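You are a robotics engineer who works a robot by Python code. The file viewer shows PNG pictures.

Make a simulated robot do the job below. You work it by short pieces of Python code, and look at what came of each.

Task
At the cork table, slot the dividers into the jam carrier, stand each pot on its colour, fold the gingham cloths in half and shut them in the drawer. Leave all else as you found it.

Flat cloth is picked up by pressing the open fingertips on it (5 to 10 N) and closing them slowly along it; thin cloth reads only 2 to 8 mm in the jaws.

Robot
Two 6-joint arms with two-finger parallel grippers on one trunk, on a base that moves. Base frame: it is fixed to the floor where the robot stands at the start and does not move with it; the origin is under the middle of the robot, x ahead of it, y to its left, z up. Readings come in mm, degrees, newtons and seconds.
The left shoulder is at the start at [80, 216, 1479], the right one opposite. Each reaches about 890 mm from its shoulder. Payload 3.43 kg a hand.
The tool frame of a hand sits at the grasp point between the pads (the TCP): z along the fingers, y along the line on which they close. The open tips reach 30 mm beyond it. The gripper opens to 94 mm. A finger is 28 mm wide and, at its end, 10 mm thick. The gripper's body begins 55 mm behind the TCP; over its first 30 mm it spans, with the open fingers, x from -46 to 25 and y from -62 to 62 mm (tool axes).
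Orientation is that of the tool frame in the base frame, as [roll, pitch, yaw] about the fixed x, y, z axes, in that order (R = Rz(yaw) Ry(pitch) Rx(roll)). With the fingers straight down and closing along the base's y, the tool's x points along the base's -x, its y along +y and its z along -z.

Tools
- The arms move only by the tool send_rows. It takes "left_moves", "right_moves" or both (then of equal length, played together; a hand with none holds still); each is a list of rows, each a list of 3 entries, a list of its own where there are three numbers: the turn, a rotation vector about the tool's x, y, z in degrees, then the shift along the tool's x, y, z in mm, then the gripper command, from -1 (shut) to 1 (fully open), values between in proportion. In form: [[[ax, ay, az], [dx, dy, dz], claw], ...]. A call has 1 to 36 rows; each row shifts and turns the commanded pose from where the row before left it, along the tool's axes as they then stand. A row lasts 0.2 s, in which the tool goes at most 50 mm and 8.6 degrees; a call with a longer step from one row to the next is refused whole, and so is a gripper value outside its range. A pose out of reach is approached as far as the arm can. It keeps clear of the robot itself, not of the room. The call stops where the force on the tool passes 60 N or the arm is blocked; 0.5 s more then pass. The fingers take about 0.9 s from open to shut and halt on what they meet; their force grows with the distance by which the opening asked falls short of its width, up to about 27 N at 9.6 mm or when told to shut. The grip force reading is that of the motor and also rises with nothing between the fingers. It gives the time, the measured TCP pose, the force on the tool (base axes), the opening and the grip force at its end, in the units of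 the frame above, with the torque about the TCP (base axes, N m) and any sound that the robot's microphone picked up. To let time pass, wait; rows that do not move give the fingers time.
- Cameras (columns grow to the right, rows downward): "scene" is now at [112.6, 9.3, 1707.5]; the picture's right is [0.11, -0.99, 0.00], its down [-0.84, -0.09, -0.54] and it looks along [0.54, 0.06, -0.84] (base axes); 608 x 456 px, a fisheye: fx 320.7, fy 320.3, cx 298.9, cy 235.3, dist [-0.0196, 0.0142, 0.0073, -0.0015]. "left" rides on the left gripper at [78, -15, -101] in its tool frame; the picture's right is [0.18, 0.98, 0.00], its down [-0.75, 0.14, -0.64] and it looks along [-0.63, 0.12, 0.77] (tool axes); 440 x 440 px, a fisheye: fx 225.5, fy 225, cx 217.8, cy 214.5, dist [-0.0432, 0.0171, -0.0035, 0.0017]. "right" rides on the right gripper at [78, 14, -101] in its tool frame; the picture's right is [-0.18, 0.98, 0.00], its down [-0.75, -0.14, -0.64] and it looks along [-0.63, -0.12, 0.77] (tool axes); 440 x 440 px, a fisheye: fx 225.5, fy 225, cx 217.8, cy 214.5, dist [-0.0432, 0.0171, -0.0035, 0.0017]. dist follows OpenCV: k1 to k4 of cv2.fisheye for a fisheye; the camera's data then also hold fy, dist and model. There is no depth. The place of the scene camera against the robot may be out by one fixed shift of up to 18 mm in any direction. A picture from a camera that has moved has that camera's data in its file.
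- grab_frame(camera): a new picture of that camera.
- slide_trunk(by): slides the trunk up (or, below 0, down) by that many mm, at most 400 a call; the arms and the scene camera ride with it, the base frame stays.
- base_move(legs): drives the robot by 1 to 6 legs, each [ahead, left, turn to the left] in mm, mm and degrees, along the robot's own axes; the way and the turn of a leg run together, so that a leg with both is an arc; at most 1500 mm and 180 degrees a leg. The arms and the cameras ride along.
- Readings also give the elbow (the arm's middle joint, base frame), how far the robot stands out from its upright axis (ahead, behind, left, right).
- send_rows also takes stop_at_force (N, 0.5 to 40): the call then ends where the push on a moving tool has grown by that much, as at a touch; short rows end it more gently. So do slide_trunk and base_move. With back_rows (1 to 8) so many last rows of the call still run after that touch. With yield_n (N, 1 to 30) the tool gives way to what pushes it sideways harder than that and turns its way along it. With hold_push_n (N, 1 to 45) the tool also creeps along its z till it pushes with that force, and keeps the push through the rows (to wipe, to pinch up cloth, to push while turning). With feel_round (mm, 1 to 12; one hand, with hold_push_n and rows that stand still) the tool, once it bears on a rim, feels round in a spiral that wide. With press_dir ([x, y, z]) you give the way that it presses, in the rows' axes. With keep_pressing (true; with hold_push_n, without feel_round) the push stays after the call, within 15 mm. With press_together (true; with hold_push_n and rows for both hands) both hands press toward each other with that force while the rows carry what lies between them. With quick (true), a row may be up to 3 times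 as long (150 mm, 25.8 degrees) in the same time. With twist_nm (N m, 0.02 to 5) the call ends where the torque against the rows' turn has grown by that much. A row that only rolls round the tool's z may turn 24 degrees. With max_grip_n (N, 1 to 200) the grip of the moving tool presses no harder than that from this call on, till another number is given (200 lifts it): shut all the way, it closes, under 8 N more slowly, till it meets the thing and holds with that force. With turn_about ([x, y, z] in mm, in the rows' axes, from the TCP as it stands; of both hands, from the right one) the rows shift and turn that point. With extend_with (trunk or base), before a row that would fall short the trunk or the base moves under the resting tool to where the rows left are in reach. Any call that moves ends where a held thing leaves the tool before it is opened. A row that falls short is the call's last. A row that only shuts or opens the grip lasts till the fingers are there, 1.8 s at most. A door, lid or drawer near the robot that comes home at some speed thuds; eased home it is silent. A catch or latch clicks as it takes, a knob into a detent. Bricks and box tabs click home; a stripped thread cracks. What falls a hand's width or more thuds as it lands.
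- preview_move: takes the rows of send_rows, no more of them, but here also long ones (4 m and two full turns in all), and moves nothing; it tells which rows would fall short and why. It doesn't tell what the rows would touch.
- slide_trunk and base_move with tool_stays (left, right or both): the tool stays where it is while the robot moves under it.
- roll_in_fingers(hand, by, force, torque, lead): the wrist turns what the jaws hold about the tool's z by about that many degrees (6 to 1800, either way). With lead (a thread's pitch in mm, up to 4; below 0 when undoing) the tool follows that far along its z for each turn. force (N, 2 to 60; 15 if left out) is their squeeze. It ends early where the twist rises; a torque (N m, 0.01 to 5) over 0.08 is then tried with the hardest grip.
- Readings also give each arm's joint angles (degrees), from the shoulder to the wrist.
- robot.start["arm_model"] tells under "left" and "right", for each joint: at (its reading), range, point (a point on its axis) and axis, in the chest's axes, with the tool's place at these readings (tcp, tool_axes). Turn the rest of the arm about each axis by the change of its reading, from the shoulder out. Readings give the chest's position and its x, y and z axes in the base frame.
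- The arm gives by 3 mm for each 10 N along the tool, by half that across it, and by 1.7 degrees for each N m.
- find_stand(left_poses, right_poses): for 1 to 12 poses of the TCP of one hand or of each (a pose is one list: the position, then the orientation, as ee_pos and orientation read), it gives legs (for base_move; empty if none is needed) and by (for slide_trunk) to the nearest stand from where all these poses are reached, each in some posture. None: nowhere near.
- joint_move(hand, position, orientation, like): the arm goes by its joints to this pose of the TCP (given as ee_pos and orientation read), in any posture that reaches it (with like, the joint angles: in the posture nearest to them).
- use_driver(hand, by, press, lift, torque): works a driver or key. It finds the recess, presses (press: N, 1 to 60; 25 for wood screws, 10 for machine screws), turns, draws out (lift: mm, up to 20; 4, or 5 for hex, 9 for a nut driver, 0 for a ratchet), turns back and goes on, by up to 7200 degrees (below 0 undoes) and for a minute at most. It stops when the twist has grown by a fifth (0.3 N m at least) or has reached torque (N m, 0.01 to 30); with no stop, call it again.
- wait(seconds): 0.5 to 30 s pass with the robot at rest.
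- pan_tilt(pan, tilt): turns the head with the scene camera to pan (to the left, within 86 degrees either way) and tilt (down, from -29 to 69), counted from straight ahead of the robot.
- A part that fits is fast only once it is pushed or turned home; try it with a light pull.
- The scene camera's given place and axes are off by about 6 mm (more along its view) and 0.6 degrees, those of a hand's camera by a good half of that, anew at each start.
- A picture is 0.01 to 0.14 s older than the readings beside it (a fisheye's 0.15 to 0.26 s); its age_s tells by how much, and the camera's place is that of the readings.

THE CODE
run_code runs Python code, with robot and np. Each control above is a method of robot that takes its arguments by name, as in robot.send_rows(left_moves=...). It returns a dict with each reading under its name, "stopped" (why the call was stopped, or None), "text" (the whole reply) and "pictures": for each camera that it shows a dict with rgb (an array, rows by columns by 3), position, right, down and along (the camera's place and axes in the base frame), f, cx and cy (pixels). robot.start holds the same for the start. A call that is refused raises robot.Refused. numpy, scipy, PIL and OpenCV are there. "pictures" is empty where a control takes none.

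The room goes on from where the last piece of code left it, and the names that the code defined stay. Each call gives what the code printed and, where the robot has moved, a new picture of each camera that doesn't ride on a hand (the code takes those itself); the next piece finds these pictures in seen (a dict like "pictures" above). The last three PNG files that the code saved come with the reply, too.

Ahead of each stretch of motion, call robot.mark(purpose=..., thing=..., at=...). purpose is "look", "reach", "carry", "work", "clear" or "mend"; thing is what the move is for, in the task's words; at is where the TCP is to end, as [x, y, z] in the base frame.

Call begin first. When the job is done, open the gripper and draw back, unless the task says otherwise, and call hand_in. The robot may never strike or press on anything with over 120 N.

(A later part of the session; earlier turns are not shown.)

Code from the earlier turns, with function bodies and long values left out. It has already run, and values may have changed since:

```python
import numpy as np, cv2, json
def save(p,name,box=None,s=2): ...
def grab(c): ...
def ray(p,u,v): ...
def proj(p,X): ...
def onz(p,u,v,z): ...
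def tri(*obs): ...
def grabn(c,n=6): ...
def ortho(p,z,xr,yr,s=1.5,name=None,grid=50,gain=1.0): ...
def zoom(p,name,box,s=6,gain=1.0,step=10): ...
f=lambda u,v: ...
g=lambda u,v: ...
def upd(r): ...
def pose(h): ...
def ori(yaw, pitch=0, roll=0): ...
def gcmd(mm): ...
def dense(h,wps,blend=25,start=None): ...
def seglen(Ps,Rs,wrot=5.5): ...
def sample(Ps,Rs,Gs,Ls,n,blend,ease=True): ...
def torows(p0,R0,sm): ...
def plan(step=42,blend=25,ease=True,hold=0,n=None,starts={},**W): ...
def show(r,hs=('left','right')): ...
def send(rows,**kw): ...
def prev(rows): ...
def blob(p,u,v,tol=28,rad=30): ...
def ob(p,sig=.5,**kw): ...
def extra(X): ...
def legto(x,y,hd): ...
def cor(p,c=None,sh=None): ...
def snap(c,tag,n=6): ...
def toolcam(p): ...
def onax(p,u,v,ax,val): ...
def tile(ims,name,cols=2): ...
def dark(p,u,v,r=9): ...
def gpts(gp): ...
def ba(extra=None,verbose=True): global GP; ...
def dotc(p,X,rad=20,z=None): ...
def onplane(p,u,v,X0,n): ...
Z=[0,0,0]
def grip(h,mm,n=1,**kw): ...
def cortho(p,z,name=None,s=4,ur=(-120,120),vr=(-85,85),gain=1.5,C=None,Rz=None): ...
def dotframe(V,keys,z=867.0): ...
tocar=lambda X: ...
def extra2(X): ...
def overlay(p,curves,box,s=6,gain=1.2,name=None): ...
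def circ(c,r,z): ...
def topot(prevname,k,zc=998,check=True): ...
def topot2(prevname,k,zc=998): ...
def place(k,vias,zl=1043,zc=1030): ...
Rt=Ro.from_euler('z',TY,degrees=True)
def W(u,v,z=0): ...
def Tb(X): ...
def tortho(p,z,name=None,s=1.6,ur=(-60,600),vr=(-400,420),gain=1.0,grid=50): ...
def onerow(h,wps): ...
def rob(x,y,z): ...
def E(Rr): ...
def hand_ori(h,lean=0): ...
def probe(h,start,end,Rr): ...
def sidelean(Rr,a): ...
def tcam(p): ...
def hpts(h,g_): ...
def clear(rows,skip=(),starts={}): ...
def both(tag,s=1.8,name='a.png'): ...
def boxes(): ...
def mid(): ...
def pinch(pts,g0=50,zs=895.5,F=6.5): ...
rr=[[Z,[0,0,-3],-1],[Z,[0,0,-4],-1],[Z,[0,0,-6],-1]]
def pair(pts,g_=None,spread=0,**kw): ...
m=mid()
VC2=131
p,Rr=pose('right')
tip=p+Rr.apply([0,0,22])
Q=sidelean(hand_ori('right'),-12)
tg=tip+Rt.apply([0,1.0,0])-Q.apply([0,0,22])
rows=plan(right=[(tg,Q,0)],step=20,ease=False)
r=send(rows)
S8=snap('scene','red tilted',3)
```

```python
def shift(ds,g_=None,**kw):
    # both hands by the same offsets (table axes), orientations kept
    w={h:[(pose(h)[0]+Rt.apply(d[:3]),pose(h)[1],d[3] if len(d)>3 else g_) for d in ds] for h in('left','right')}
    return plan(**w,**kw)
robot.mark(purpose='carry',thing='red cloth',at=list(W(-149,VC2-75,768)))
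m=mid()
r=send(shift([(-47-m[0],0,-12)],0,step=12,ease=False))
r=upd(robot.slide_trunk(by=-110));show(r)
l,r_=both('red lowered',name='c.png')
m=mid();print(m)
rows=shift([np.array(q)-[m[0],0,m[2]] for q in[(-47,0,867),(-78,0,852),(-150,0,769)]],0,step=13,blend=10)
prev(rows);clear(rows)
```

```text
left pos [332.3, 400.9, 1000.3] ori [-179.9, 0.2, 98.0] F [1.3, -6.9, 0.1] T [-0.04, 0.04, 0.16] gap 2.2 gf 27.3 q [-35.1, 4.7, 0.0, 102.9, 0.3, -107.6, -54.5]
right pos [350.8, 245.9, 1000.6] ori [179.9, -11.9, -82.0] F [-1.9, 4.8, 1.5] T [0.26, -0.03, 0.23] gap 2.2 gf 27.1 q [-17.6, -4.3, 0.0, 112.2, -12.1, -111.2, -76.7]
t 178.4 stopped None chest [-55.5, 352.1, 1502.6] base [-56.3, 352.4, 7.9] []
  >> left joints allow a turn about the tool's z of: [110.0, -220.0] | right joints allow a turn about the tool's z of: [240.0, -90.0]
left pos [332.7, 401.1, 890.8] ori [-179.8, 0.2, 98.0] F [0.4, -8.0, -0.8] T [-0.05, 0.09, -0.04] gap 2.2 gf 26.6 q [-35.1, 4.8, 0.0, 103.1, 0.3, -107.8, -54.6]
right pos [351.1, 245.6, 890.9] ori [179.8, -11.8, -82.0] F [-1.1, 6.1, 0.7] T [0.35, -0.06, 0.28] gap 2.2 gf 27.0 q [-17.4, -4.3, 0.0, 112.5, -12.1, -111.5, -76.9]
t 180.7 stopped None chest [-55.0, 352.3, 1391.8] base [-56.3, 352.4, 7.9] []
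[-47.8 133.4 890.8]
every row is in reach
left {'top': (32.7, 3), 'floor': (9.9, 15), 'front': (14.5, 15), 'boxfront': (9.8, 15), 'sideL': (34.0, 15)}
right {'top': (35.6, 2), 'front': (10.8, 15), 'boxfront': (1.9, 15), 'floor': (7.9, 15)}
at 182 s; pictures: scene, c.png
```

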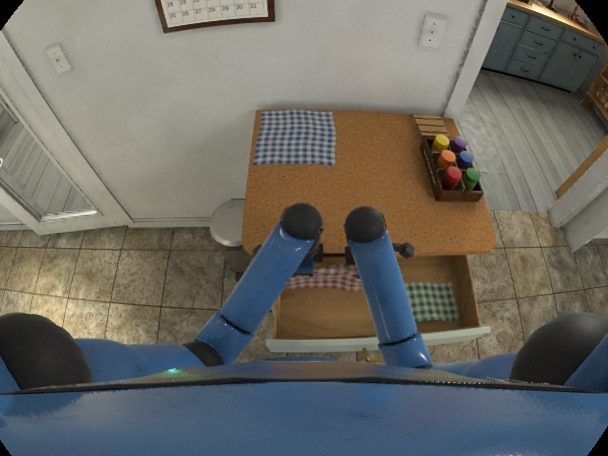

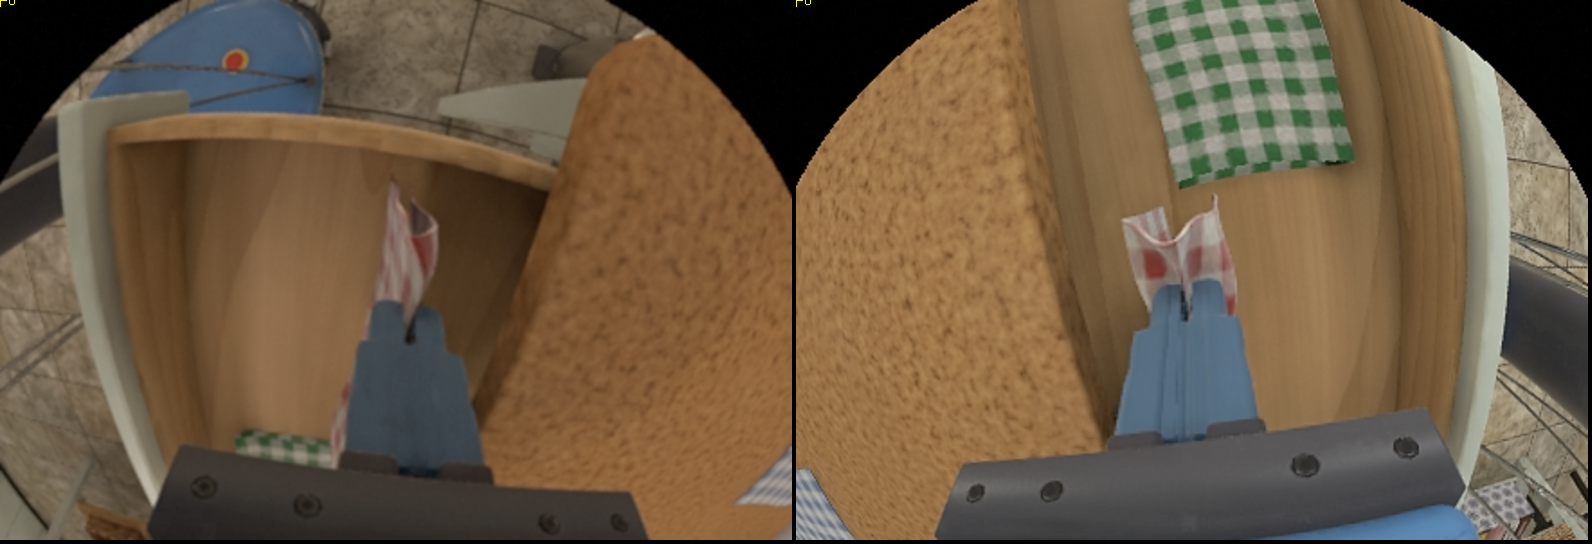

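```python
rows=shift([np.array(q)-[m[0],0,m[2]] for q in[(-29,0,868),(-74,0,852),(-150,0,769)]],0,step=13,blend=8)
prev(rows);clear(rows)
r=send(rows)
l,r_=both('red laid');print(mid())
```

```text
every row is in reach
left {'top': (16.7, 3), 'floor': (9.9, 17), 'front': (14.5, 17), 'boxfront': (9.8, 17), 'sideL': (34.0, 17)}
right {'top': (19.6, 3), 'floor': (7.9, 17), 'front': (10.8, 17), 'boxfront': (1.9, 17)}
left pos [233.3, 386.7, 769.3] ori [-179.9, 0.4, 98.1] F [1.6, -7.5, 1.4] T [-0.06, 0.23, 0.08] gap 2.2 gf 27.5 q [-46.2, -7.6, 0.0, 94.6, 0.3, -86.8, -43.6]
right pos [251.4, 231.2, 769.7] ori [-179.9, -11.8, -82.1] F [0.3, 7.3, 6.1] T [0.18, 0.08, 0.18] gap 2.2 gf 27.0 q [-24.8, -19.2, 0.0, 103.8, -10.7, -89.5, -64.7]
t 185.5 stopped None chest [-55.2, 352.5, 1391.9] base [-56.3, 352.4, 7.9] []
  >> left joints allow a turn about the tool's z of: [120.0, -210.0] | right joints allow a turn about the tool's z of: [230.0, -100.0]
[-148.4  133.2  769.5]
at 186 s; pictures: scene, a.png
```

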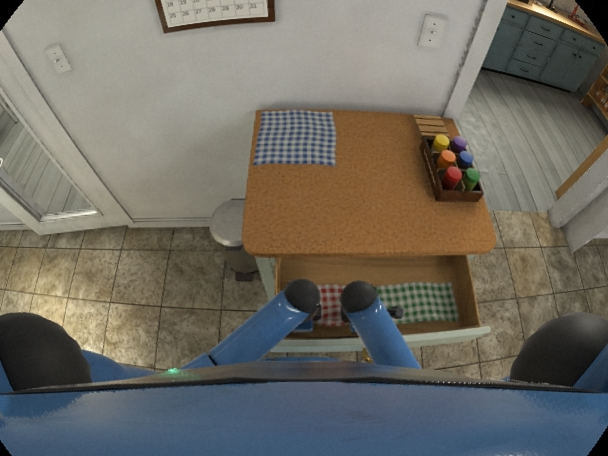

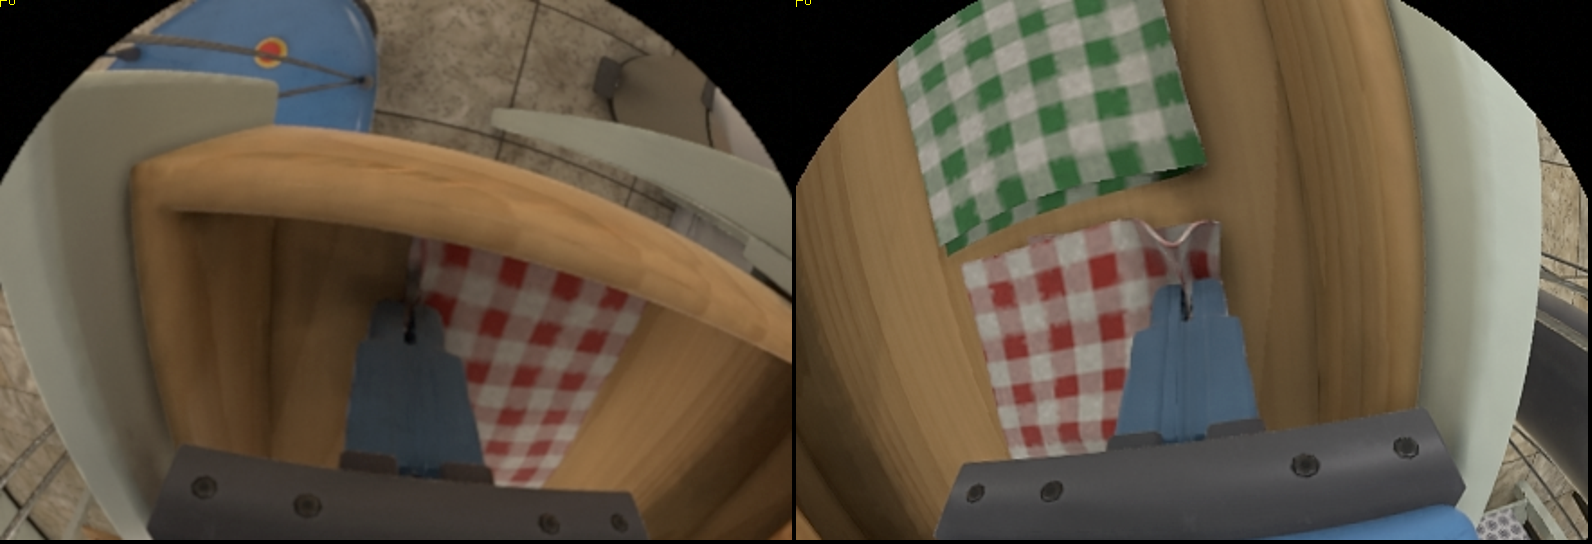

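```python
robot.mark(purpose='clear',thing='red cloth',at=list(W(-146,57,860)))
r=send(shift([(1,0,1.5,0)],n=1)) if False else None
rr=[[Z,Z,gcmd(38)]]
r=send({'left_moves':rr,'right_moves':rr})
l,r_=both('red released')
zoom(r_,'b.png',(70,80,290,270),5,1.3);
```

```text
left pos [232.9, 385.1, 769.4] ori [-179.9, 0.6, 98.1] F [-0.3, 0.0, -0.4] T [0.07, 0.16, 0.14] gap 38.2 gf 0.2 q [-46.3, -7.6, 0.0, 94.7, 0.5, -86.7, -43.4]
right pos [251.0, 231.8, 771.0] ori [-179.9, -11.4, -82.2] F [0.1, -0.8, 1.5] T [0.02, -0.1, 0.12] gap 38.4 gf 0.0 q [-24.8, -19.4, 0.0, 104.2, -10.4, -89.5, -64.7]
t 187.9 stopped None chest [-54.9, 352.2, 1391.8] base [-56.3, 352.4, 7.9] []
  >> left joints allow a turn about the tool's z of: [120.0, -210.0] | right joints allow a turn about the tool's z of: [230.0, -100.0]
at 188 s; pictures: scene, a.png, b.png
```

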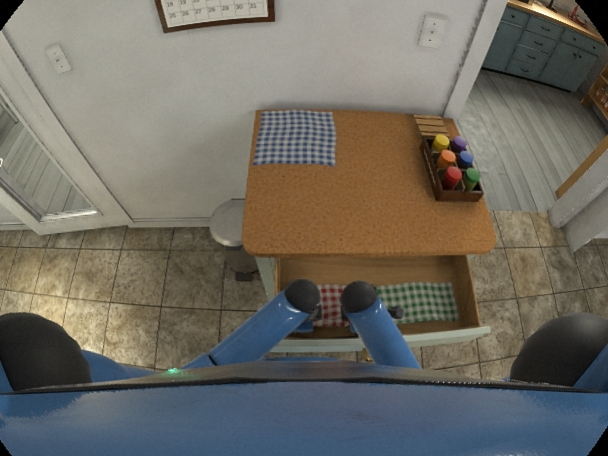

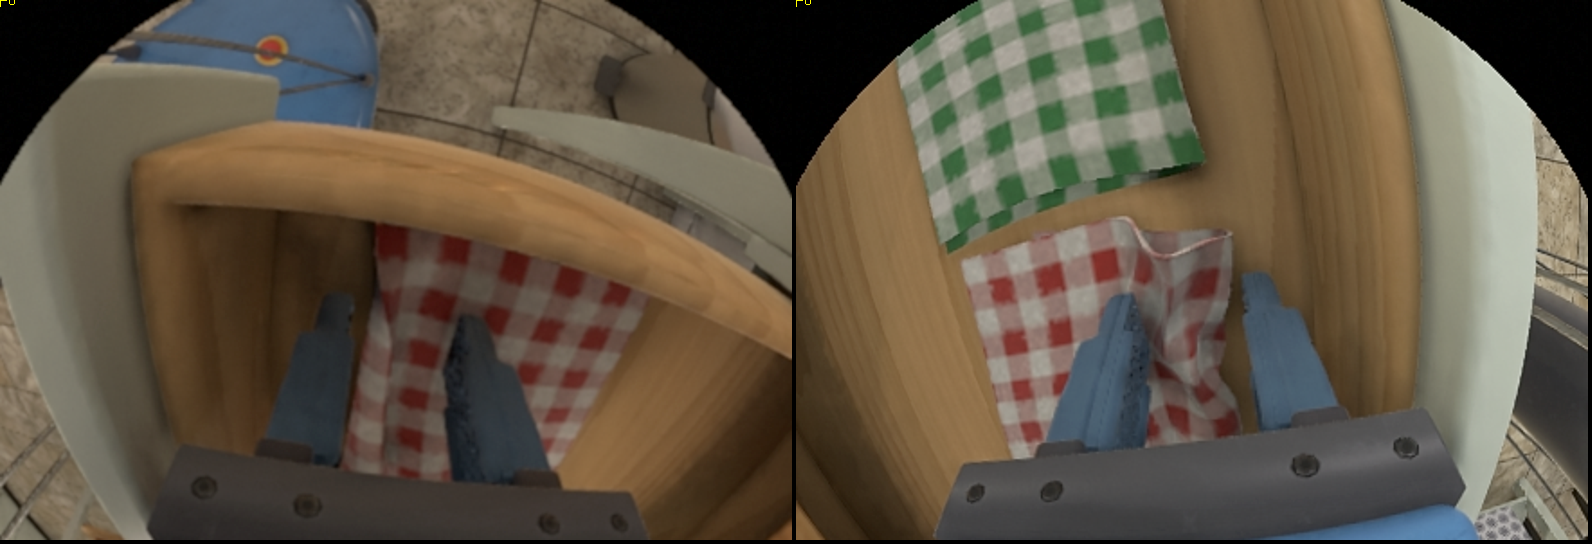

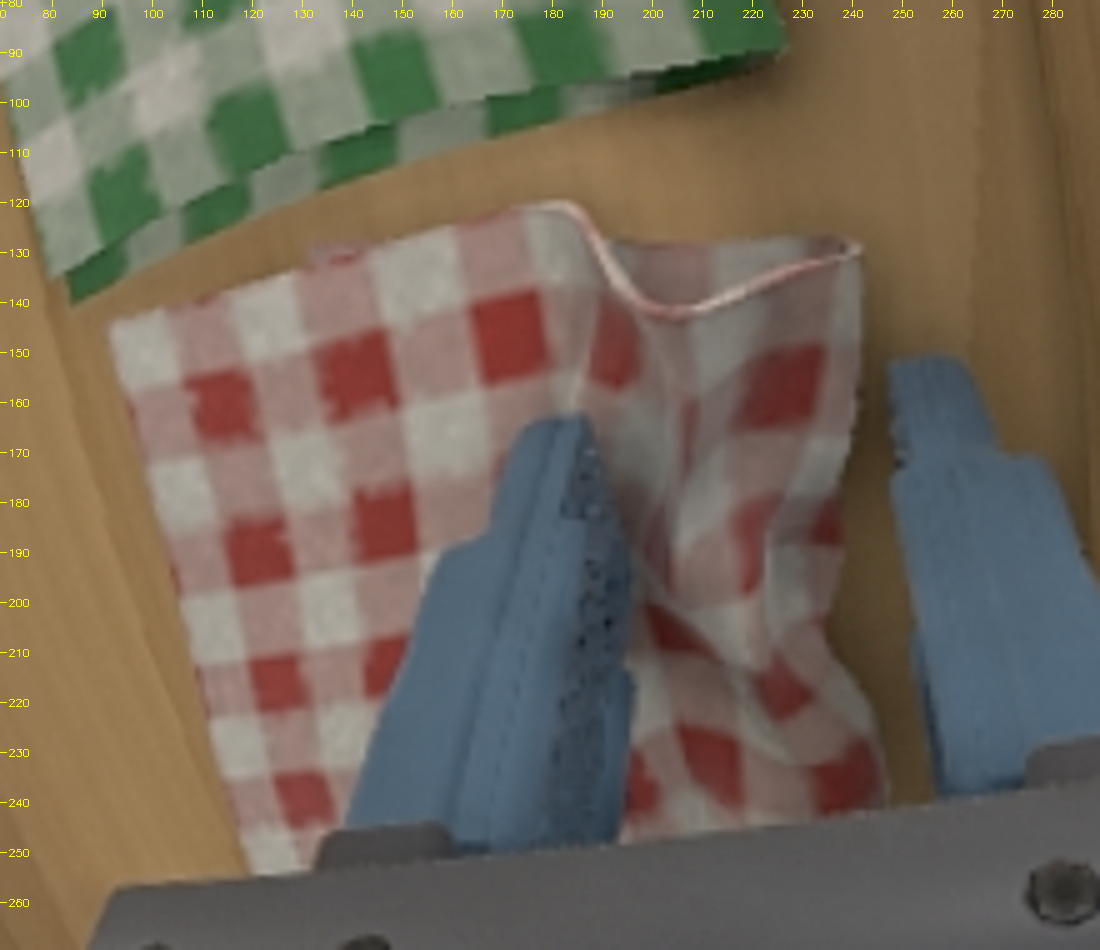

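```python
RRel=r_;LRel=l
m=mid()
w={h:[(pose(h)[0]+[0,0,30],pose(h)[1],38),(pose(h)[0]+Rt.apply([14,0 if h=='left' else -3,75]),hand_ori(h),38)] for h in('left','right')}
rows=plan(**w,step=25,blend=10);prev(rows);clear(rows)
r=send(rows)
l,r_=both('red left behind')
tile([tortho(l,732,None,2.6,(-210,0),(-30,280),gain=1.3,grid=25),tortho(r_,732,None,2.6,(-210,0),(-150,160),gain=1.3,grid=25)],'b.png')
zoom(r_,'c.png',(110,80,310,270),5,1.3);
```

```text
every row is in reach
left {'front': (15.6, 1), 'boxfront': (12.2, 1), 'sideL': (36.0, 1), 'floor': (12.2, 1)}
right {'front': (11.7, 1), 'boxfront': (3.5, 1), 'floor': (11.9, 1)}
left pos [246.0, 389.5, 842.4] ori [-179.9, -0.4, 98.1] F [-0.3, -0.3, -1.3] T [0.12, 0.13, 0.04] gap 38.2 gf 0.1 q [-44.7, -6.6, 0.0, 106.8, -0.2, -100.5, -45.1]
right pos [266.2, 229.6, 842.1] ori [179.7, -1.1, -82.0] F [-0.6, -1.0, 0.6] T [0.01, -0.21, 0.24] gap 38.4 gf 0.1 q [-13.8, -20.2, 0.0, 118.4, -1.1, -98.6, -76.5]
t 189.7 stopped None chest [-54.7, 352.2, 1391.8] base [-56.3, 352.4, 7.9] []
  >> left joints allow a turn about the tool's z of: [120.0, -210.0] | right joints allow a turn about the tool's z of: [250.0, -90.0]
at 190 s; pictures: scene, a.png, b.png, c.png
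```

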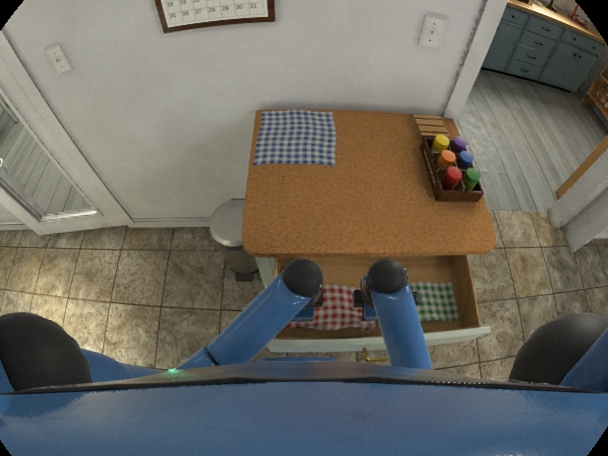

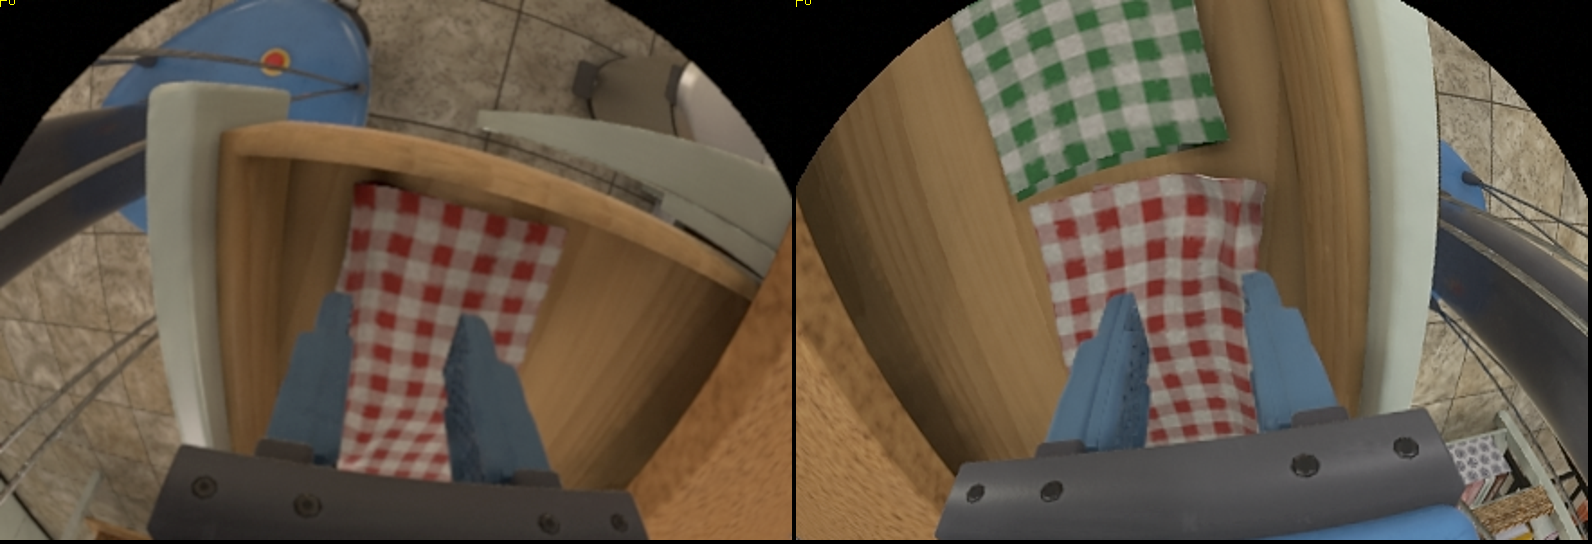

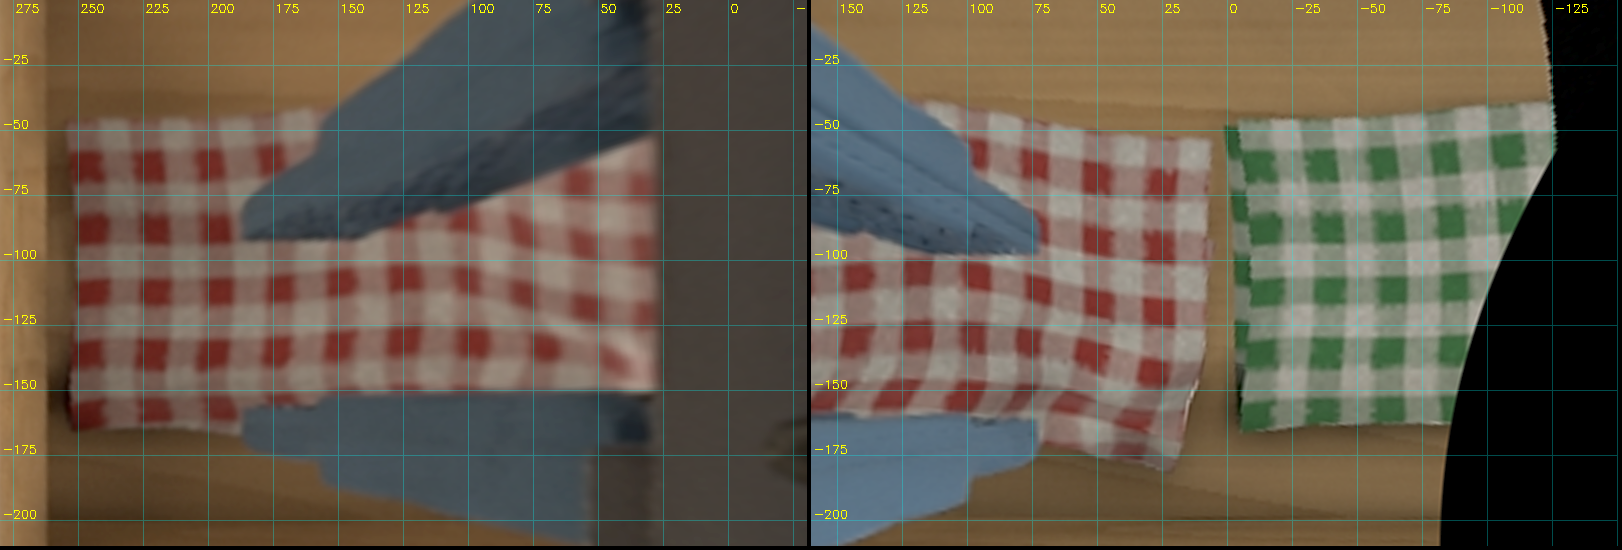

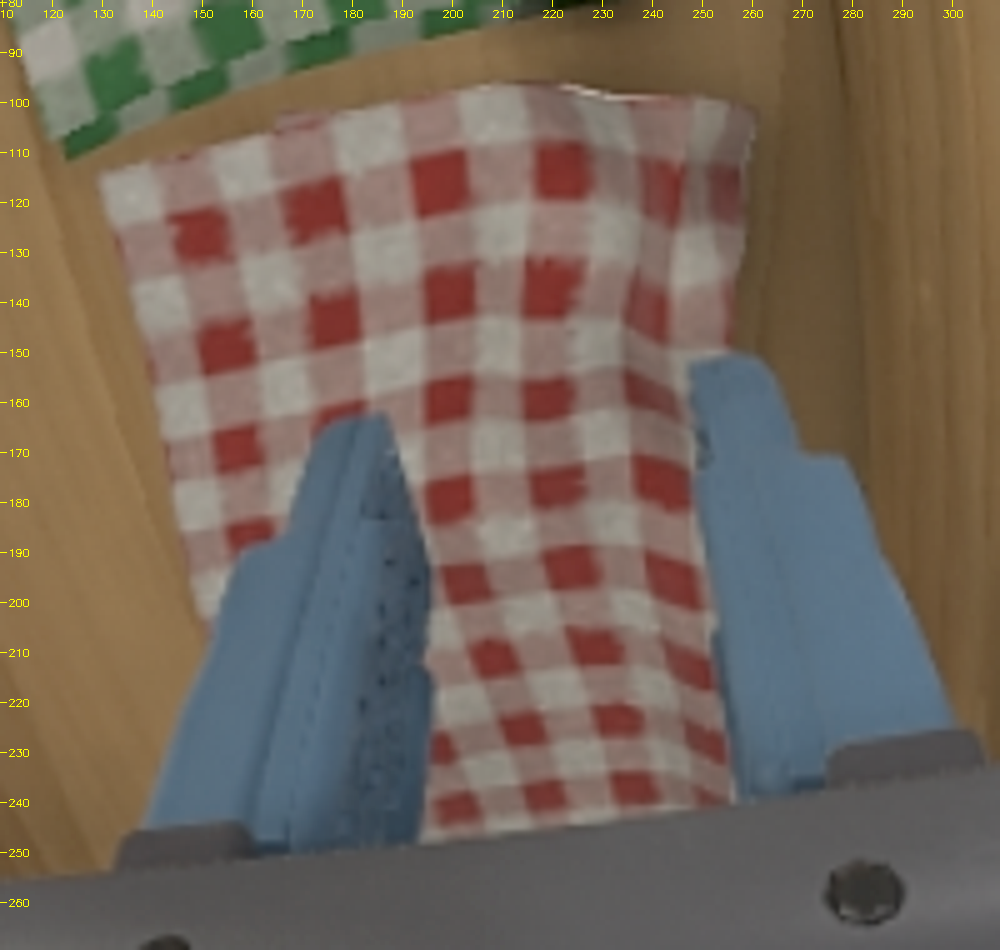

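```python
T=tcam(r_)
for n,uv in dict(topcorner=(129.5,114.5),botcorner=(165,102),crease=(261,102),topedge=(149,200),gtop=(121,108),gbot=(122.5,111.5)).items(): print(n,onax(T,*uv,2,731))
T2=tcam(RRel)
for n,uv in dict(topcorner=(91.3,144),botcorner=(130.5,128.3),crease=(241.5,128.5)).items(): print(n,onax(T2,*uv,2,731))
print(tri((T,129.5,114.5),(T2,91.3,144)),tri((T,165,102),(T2,130.5,128.3)))
S10=snap('scene','red laid',6)
tile([zoom(RRel,None,(85,110,175,160),11,1.4,5),zoom(r_,None,(120,85,210,135),11,1.4,5)],'a.png',1)
zoom(l,'b.png',(185,90,325,230),7,1.5)
zoom(S10,'c.png',(275,270,405,345),8,1.3);
```

```text
topcorner [-53.7   6.4 731. ]
botcorner [-92.7   4.6 731. ]
crease [-181.8   22.2  731. ]
topedge [-39.1 111.9 731. ]
gtop [-47.   -3.3 731. ]
gbot [-47.4   0.9 731. ]
topcorner [-55.3   6.4 731. ]
botcorner [-93.    4.9 731. ]
crease [-170.4   22.5  731. ]
(array([-51.8,   6.8, 726.2]), [array([ 0. , -0.3]), array([-0.1,  0.4])]) (array([-92.1,   4.9, 729. ]), [array([-0.,  0.]), array([ 0. , -0.1])])
at 190 s; pictures: a.png, b.png, c.png
```

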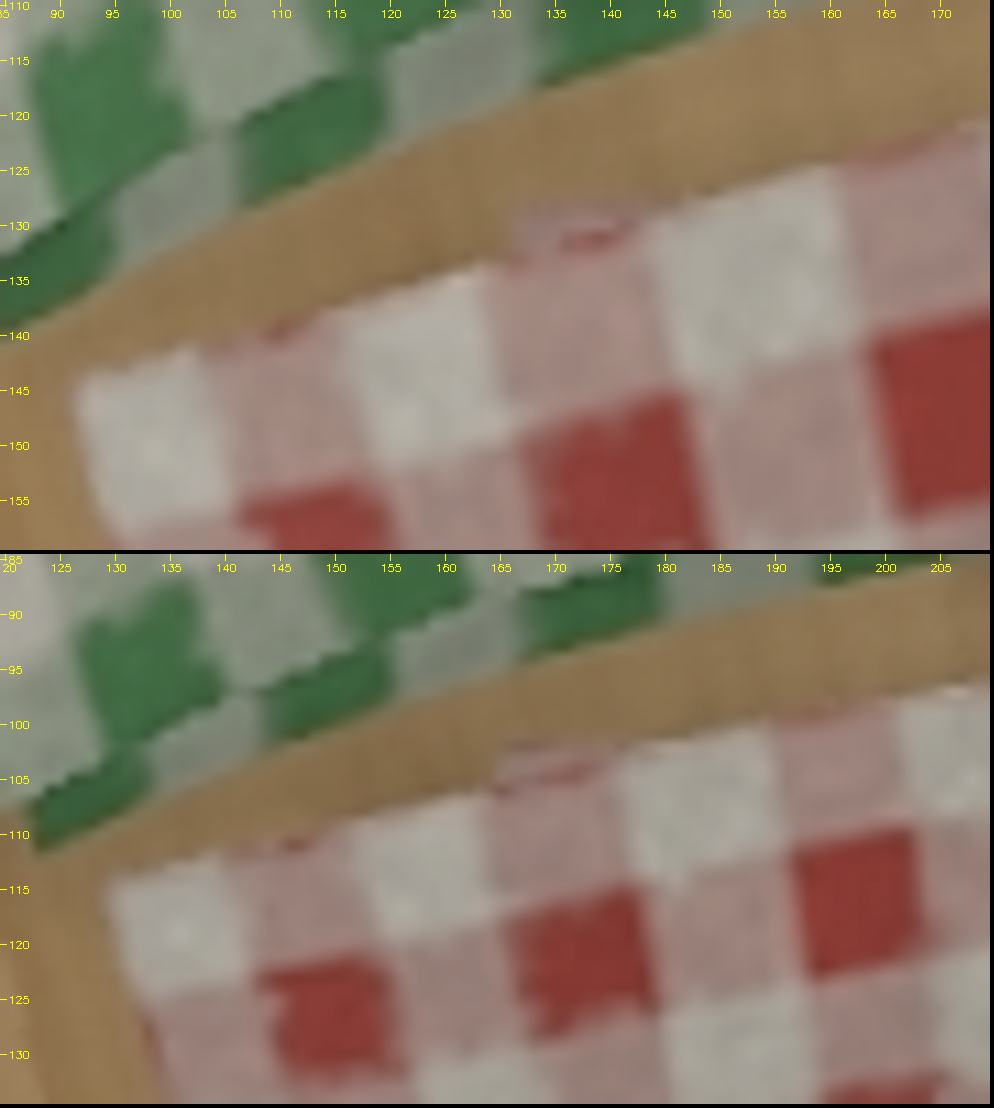

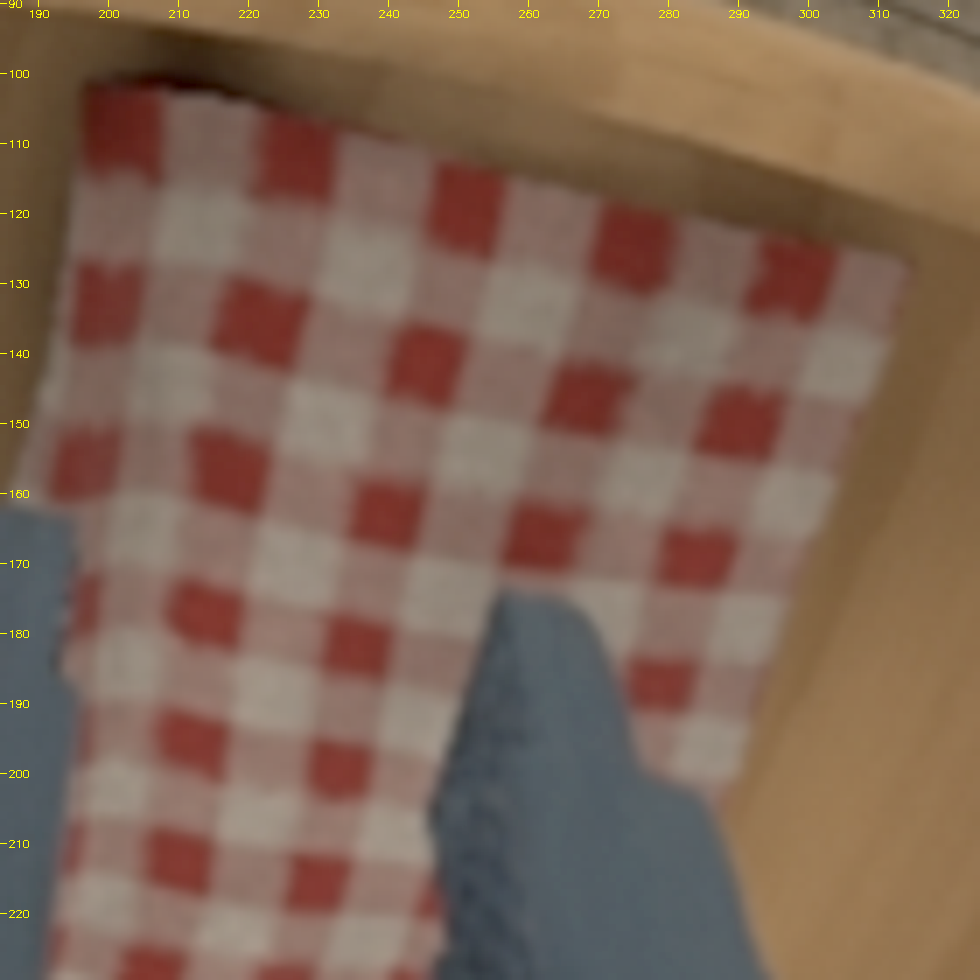

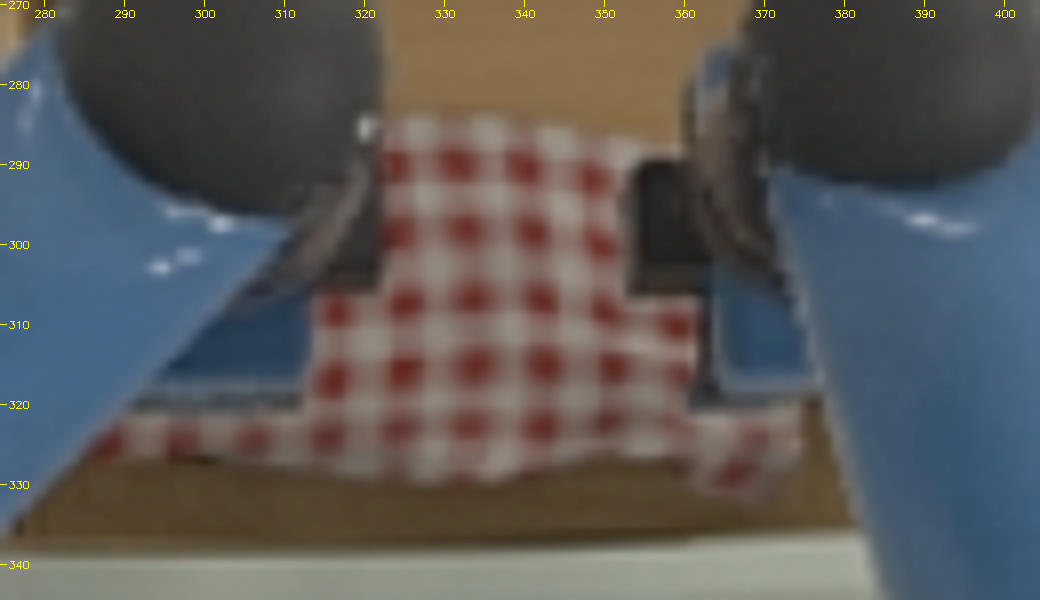

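```python
Q=hand_ori('right',8)
rows=plan(right=[(W(-58,34,800),Q,0),(W(-57,34,767),Q,0)],step=22,blend=10)
prev(rows);clear(rows)
robot.mark(purpose='mend',thing='red cloth',at=list(W(-84,34,761)))
r=send(rows)
VM=snap('right','before slide',3)
d=list(pose('right')[1].inv().apply(Rt.apply([-4.5,0,0])))
r=send({'right_moves':[[Z,Z,-1]]*4+[[Z,d,-1]]*6},hold_push_n=5)
print(Tb(pose('right')[0]))
VM2=snap('right','after slide',3)
tile([zoom(VM,None,(100,60,380,280),2.8,1.4,20),zoom(VM2,None,(100,60,380,280),2.8,1.4,20)],'a.png')
tortho(VM2,731,'b.png',3,(-215,-10),(-50,150),gain=1.3,grid=25);
```

```text
every row is in reach
right {'boxfront': (38.0, 1), 'top': (18.4, 7), 'floor': (6.9, 8)}
right pos [346.9, 223.6, 767.2] ori [-171.8, 0.2, -81.8] F [0.5, -1.0, 2.5] T [-0.08, -0.13, 0.03] gap 0.0 gf 21.7 q [-6.9, -12.3, 0.0, 98.2, -0.7, -77.7, -83.4]
t 191.6 stopped None chest [-54.8, 352.2, 1391.8] base [-56.3, 352.4, 7.9] []
  >> right joints allow a turn about the tool's z of: [250.0, -80.0]
right pos [320.2, 219.9, 761.3] ori [-171.7, 0.2, -81.8] F [0.4, 0.0, 2.0] T [-0.13, -0.21, 0.19] gap 0.0 gf 21.3 q [-7.6, -16.2, 0.0, 100.4, -0.8, -75.9, -82.6]
t 194.0 stopped None chest [-54.9, 352.2, 1391.8] base [-56.3, 352.4, 7.9] []
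  >> right joints allow a turn about the tool's z of: [250.0, -90.0]
[-83.8  34.1 761.3]
at 194 s; pictures: scene, a.png, b.png
```

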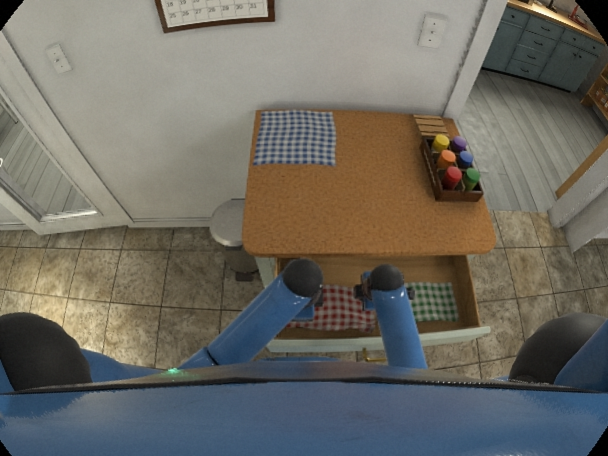

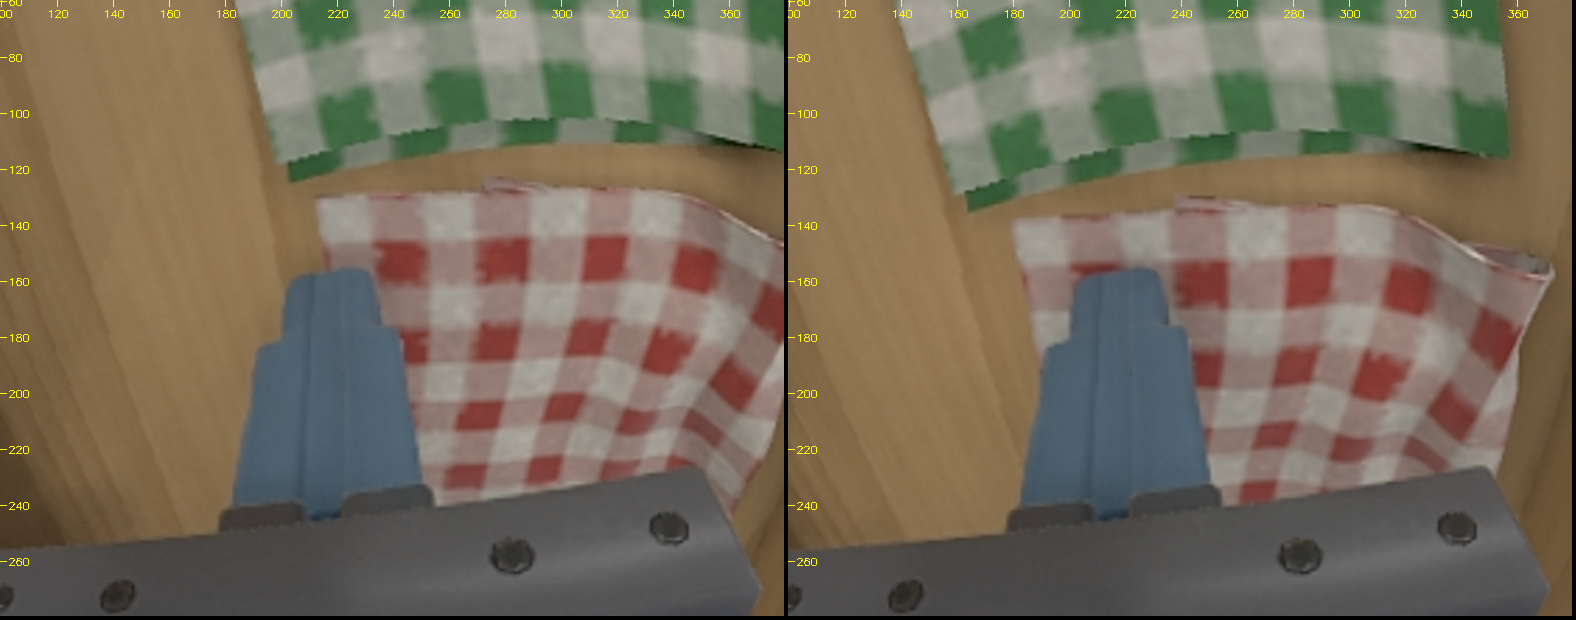

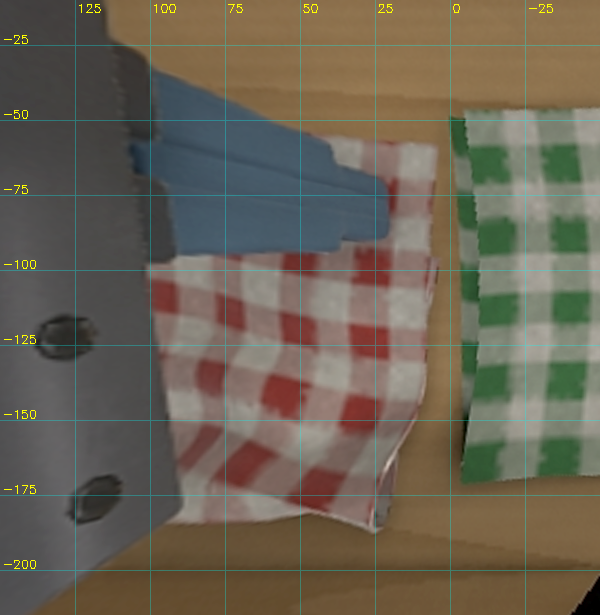

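```python
tile([zoom(VM,None,(255,112,315,142),16,1.4,5),zoom(VM2,None,(220,118,280,148),16,1.4,5)],'a.png',1)
zoom(VM2,'b.png',(280,115,390,245),8,1.4,5)
l2=snap('left','after slide',4);tortho(l2,733,'c.png',3.4,(-215,-10),(0,290),gain=1.4,grid=25)
T3,T4=tcam(VM),tcam(VM2)
print(onax(T4,372,157,2,731),onax(T4,372,157,2,738),onax(T4,180,138,2,731),onax(T4,238,130,2,731))
```

```text
[-186.3   25.   731. ] [-182.2   21.4  738. ] [-58.9   4.2 731. ] [-96.1   3.9 731. ]
at 194 s; pictures: a.png, b.png, c.png
```

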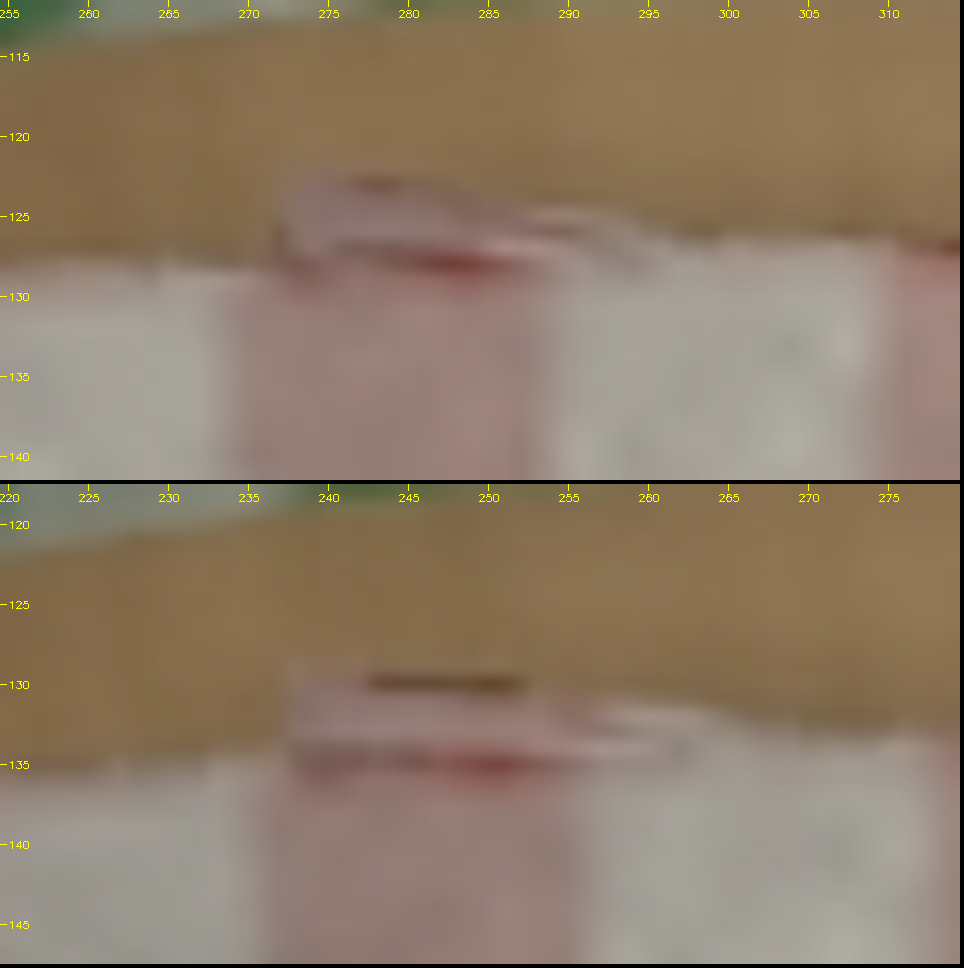

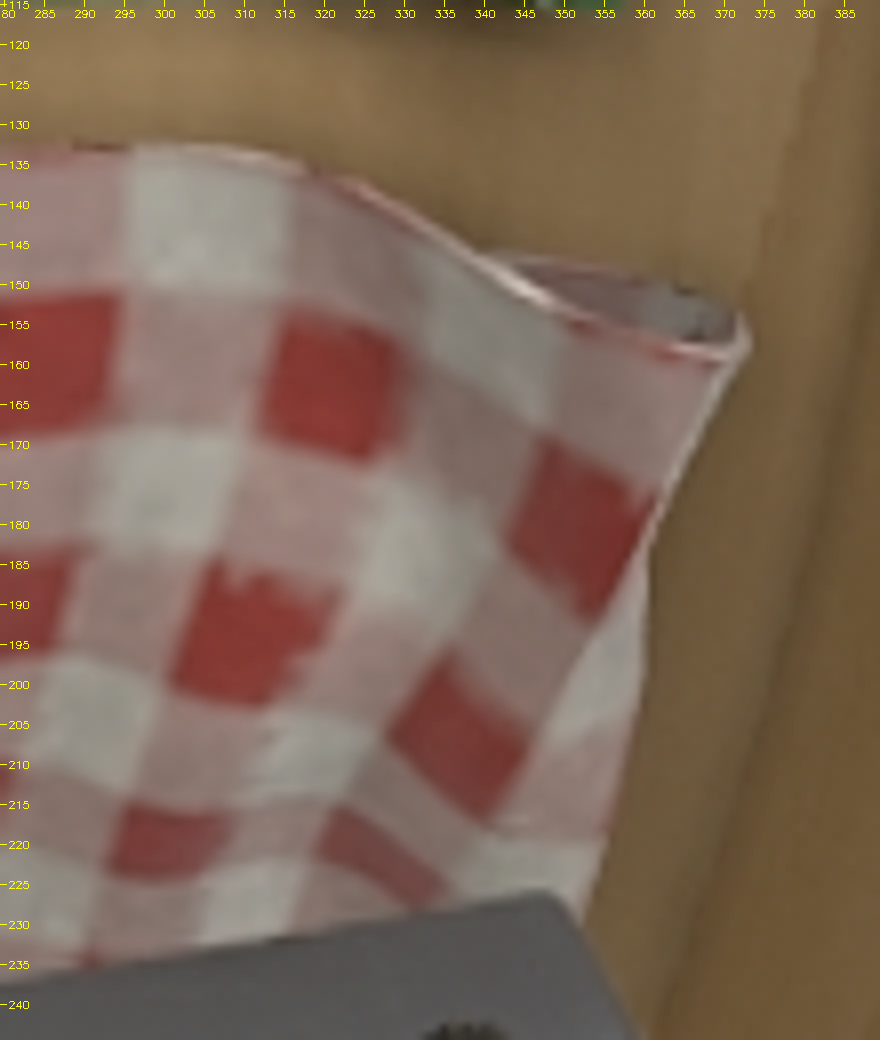

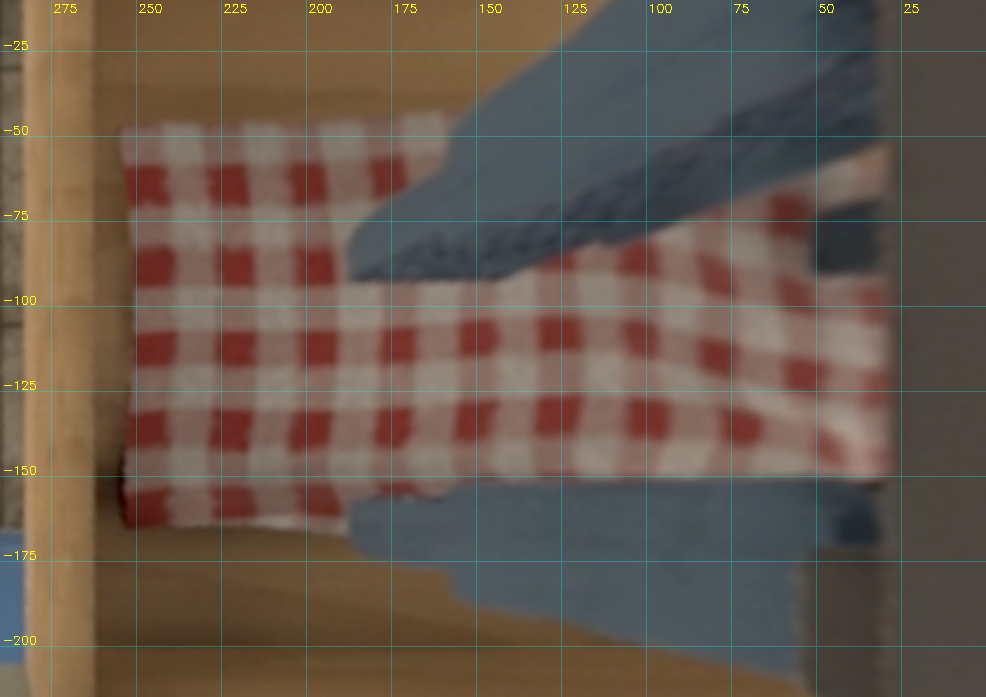

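```python
pr,Qr=pose('right');pl,Ql=pose('left')
rows=plan(right=[(pr+[0,0,28],Qr,14),(W(-149,28,792),hand_ori('right'),44),(W(-149,28,766.5),None,44)],left=[(pl,Ql,38),(W(-146,231,800),hand_ori('left'),44),(W(-146,231,766.5),None,44)],step=24,blend=8)
prev(rows);clear(rows)
robot.mark(purpose='mend',thing='red cloth',at=list(W(-149,28,761)))
r=send(rows)
l,r_=both('red regrasp open',name='c.png')
print(Tb(pose('left')[0]),Tb(pose('right')[0]))
```

```text
every row is in reach
right {'floor': (2.7, 1), 'front': (13.5, 7), 'boxfront': (7.1, 8), 'postL': (39.7, 8)}
left {'boxfront': (9.3, 8), 'front': (16.5, 7), 'sideL': (15.0, 8), 'floor': (7.5, 8)}
right pos [257.4, 204.7, 766.7] ori [-179.9, -0.1, -81.8] F [-0.5, -0.5, 2.7] T [-0.12, -0.05, 0.12] gap 44.2 gf 0.1 q [-7.5, -22.0, 0.0, 106.0, -0.1, -83.9, -82.9]
left pos [231.3, 406.8, 766.5] ori [-179.8, -0.4, 98.0] F [-1.4, -1.5, -0.3] T [0.09, -0.1, 0.13] gap 43.3 gf 0.1 q [-43.7, -9.3, 0.0, 95.8, -0.2, -86.8, -46.1]
t 195.9 stopped None chest [-54.7, 352.2, 1391.8] base [-56.3, 352.4, 7.9] []
  >> left joints allow a turn about the tool's z of: [120.0, -210.0] | right joints allow a turn about the tool's z of: [250.0, -90.0]
[-145.5  231.6  766.5] [-148.2   27.9  766.7]
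at 196 s; pictures: scene, c.png
```

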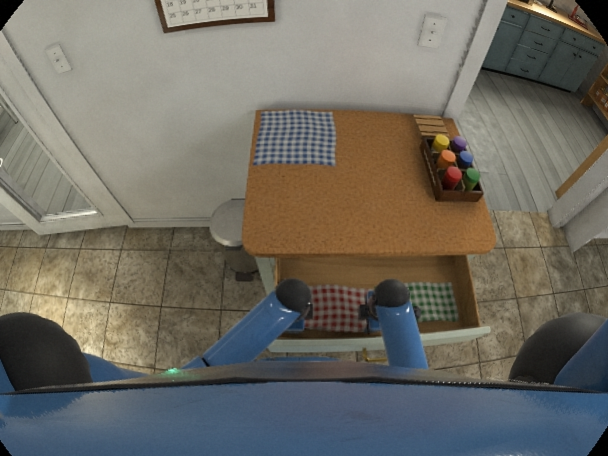

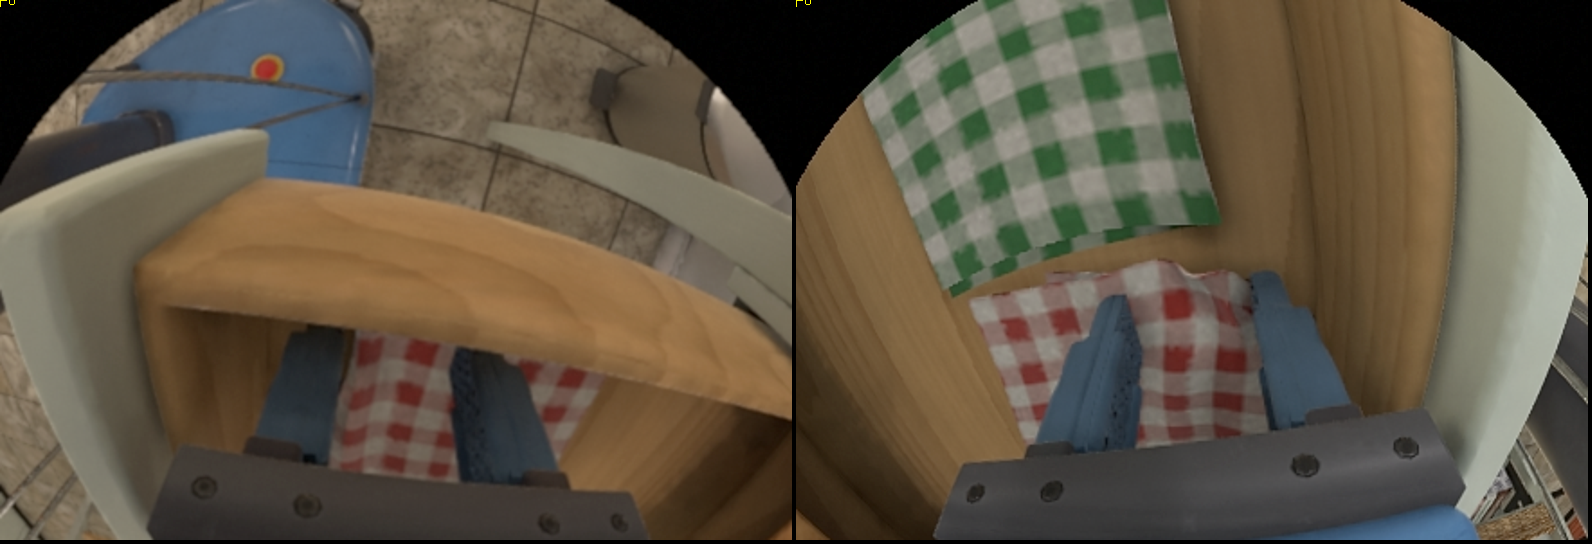

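```python
seq=[44]*4+[38,32,26,20,14,0,0]
rr=[[Z,Z,gcmd(x)] for x in seq]
r=send({'left_moves':rr,'right_moves':rr},hold_push_n=6.5)
l,r_=both('red regrasped')
zoom(r_,'b.png',(80,110,290,270),5,1.3)
S10=snap('scene','red regrasped',4);zoom(S10,'c.png',(275,270,405,345),8,1.3);
```

```text
left pos [231.1, 406.4, 761.3] ori [179.5, -0.1, 97.9] F [-2.2, -1.3, 5.8] T [-0.03, -0.16, 0.17] gap 5.3 gf 17.9 q [-43.8, -9.5, 0.0, 94.9, -0.4, -85.2, -46.1]
right pos [256.6, 205.1, 760.3] ori [180.0, 0.2, -82.1] F [0.7, -1.9, 8.7] T [0.2, 0.01, 0.21] gap 2.7 gf 25.6 q [-7.4, -21.7, 0.0, 104.5, 0.2, -82.9, -82.7]
t 205.4 stopped None chest [-55.9, 352.1, 1391.8] base [-56.2, 352.4, 7.9] []
  >> left joints allow a turn about the tool's z of: [120.0, -210.0] | right joints allow a turn about the tool's z of: [250.0, -90.0]
at 205 s; pictures: scene, a.png, b.png, c.png
```

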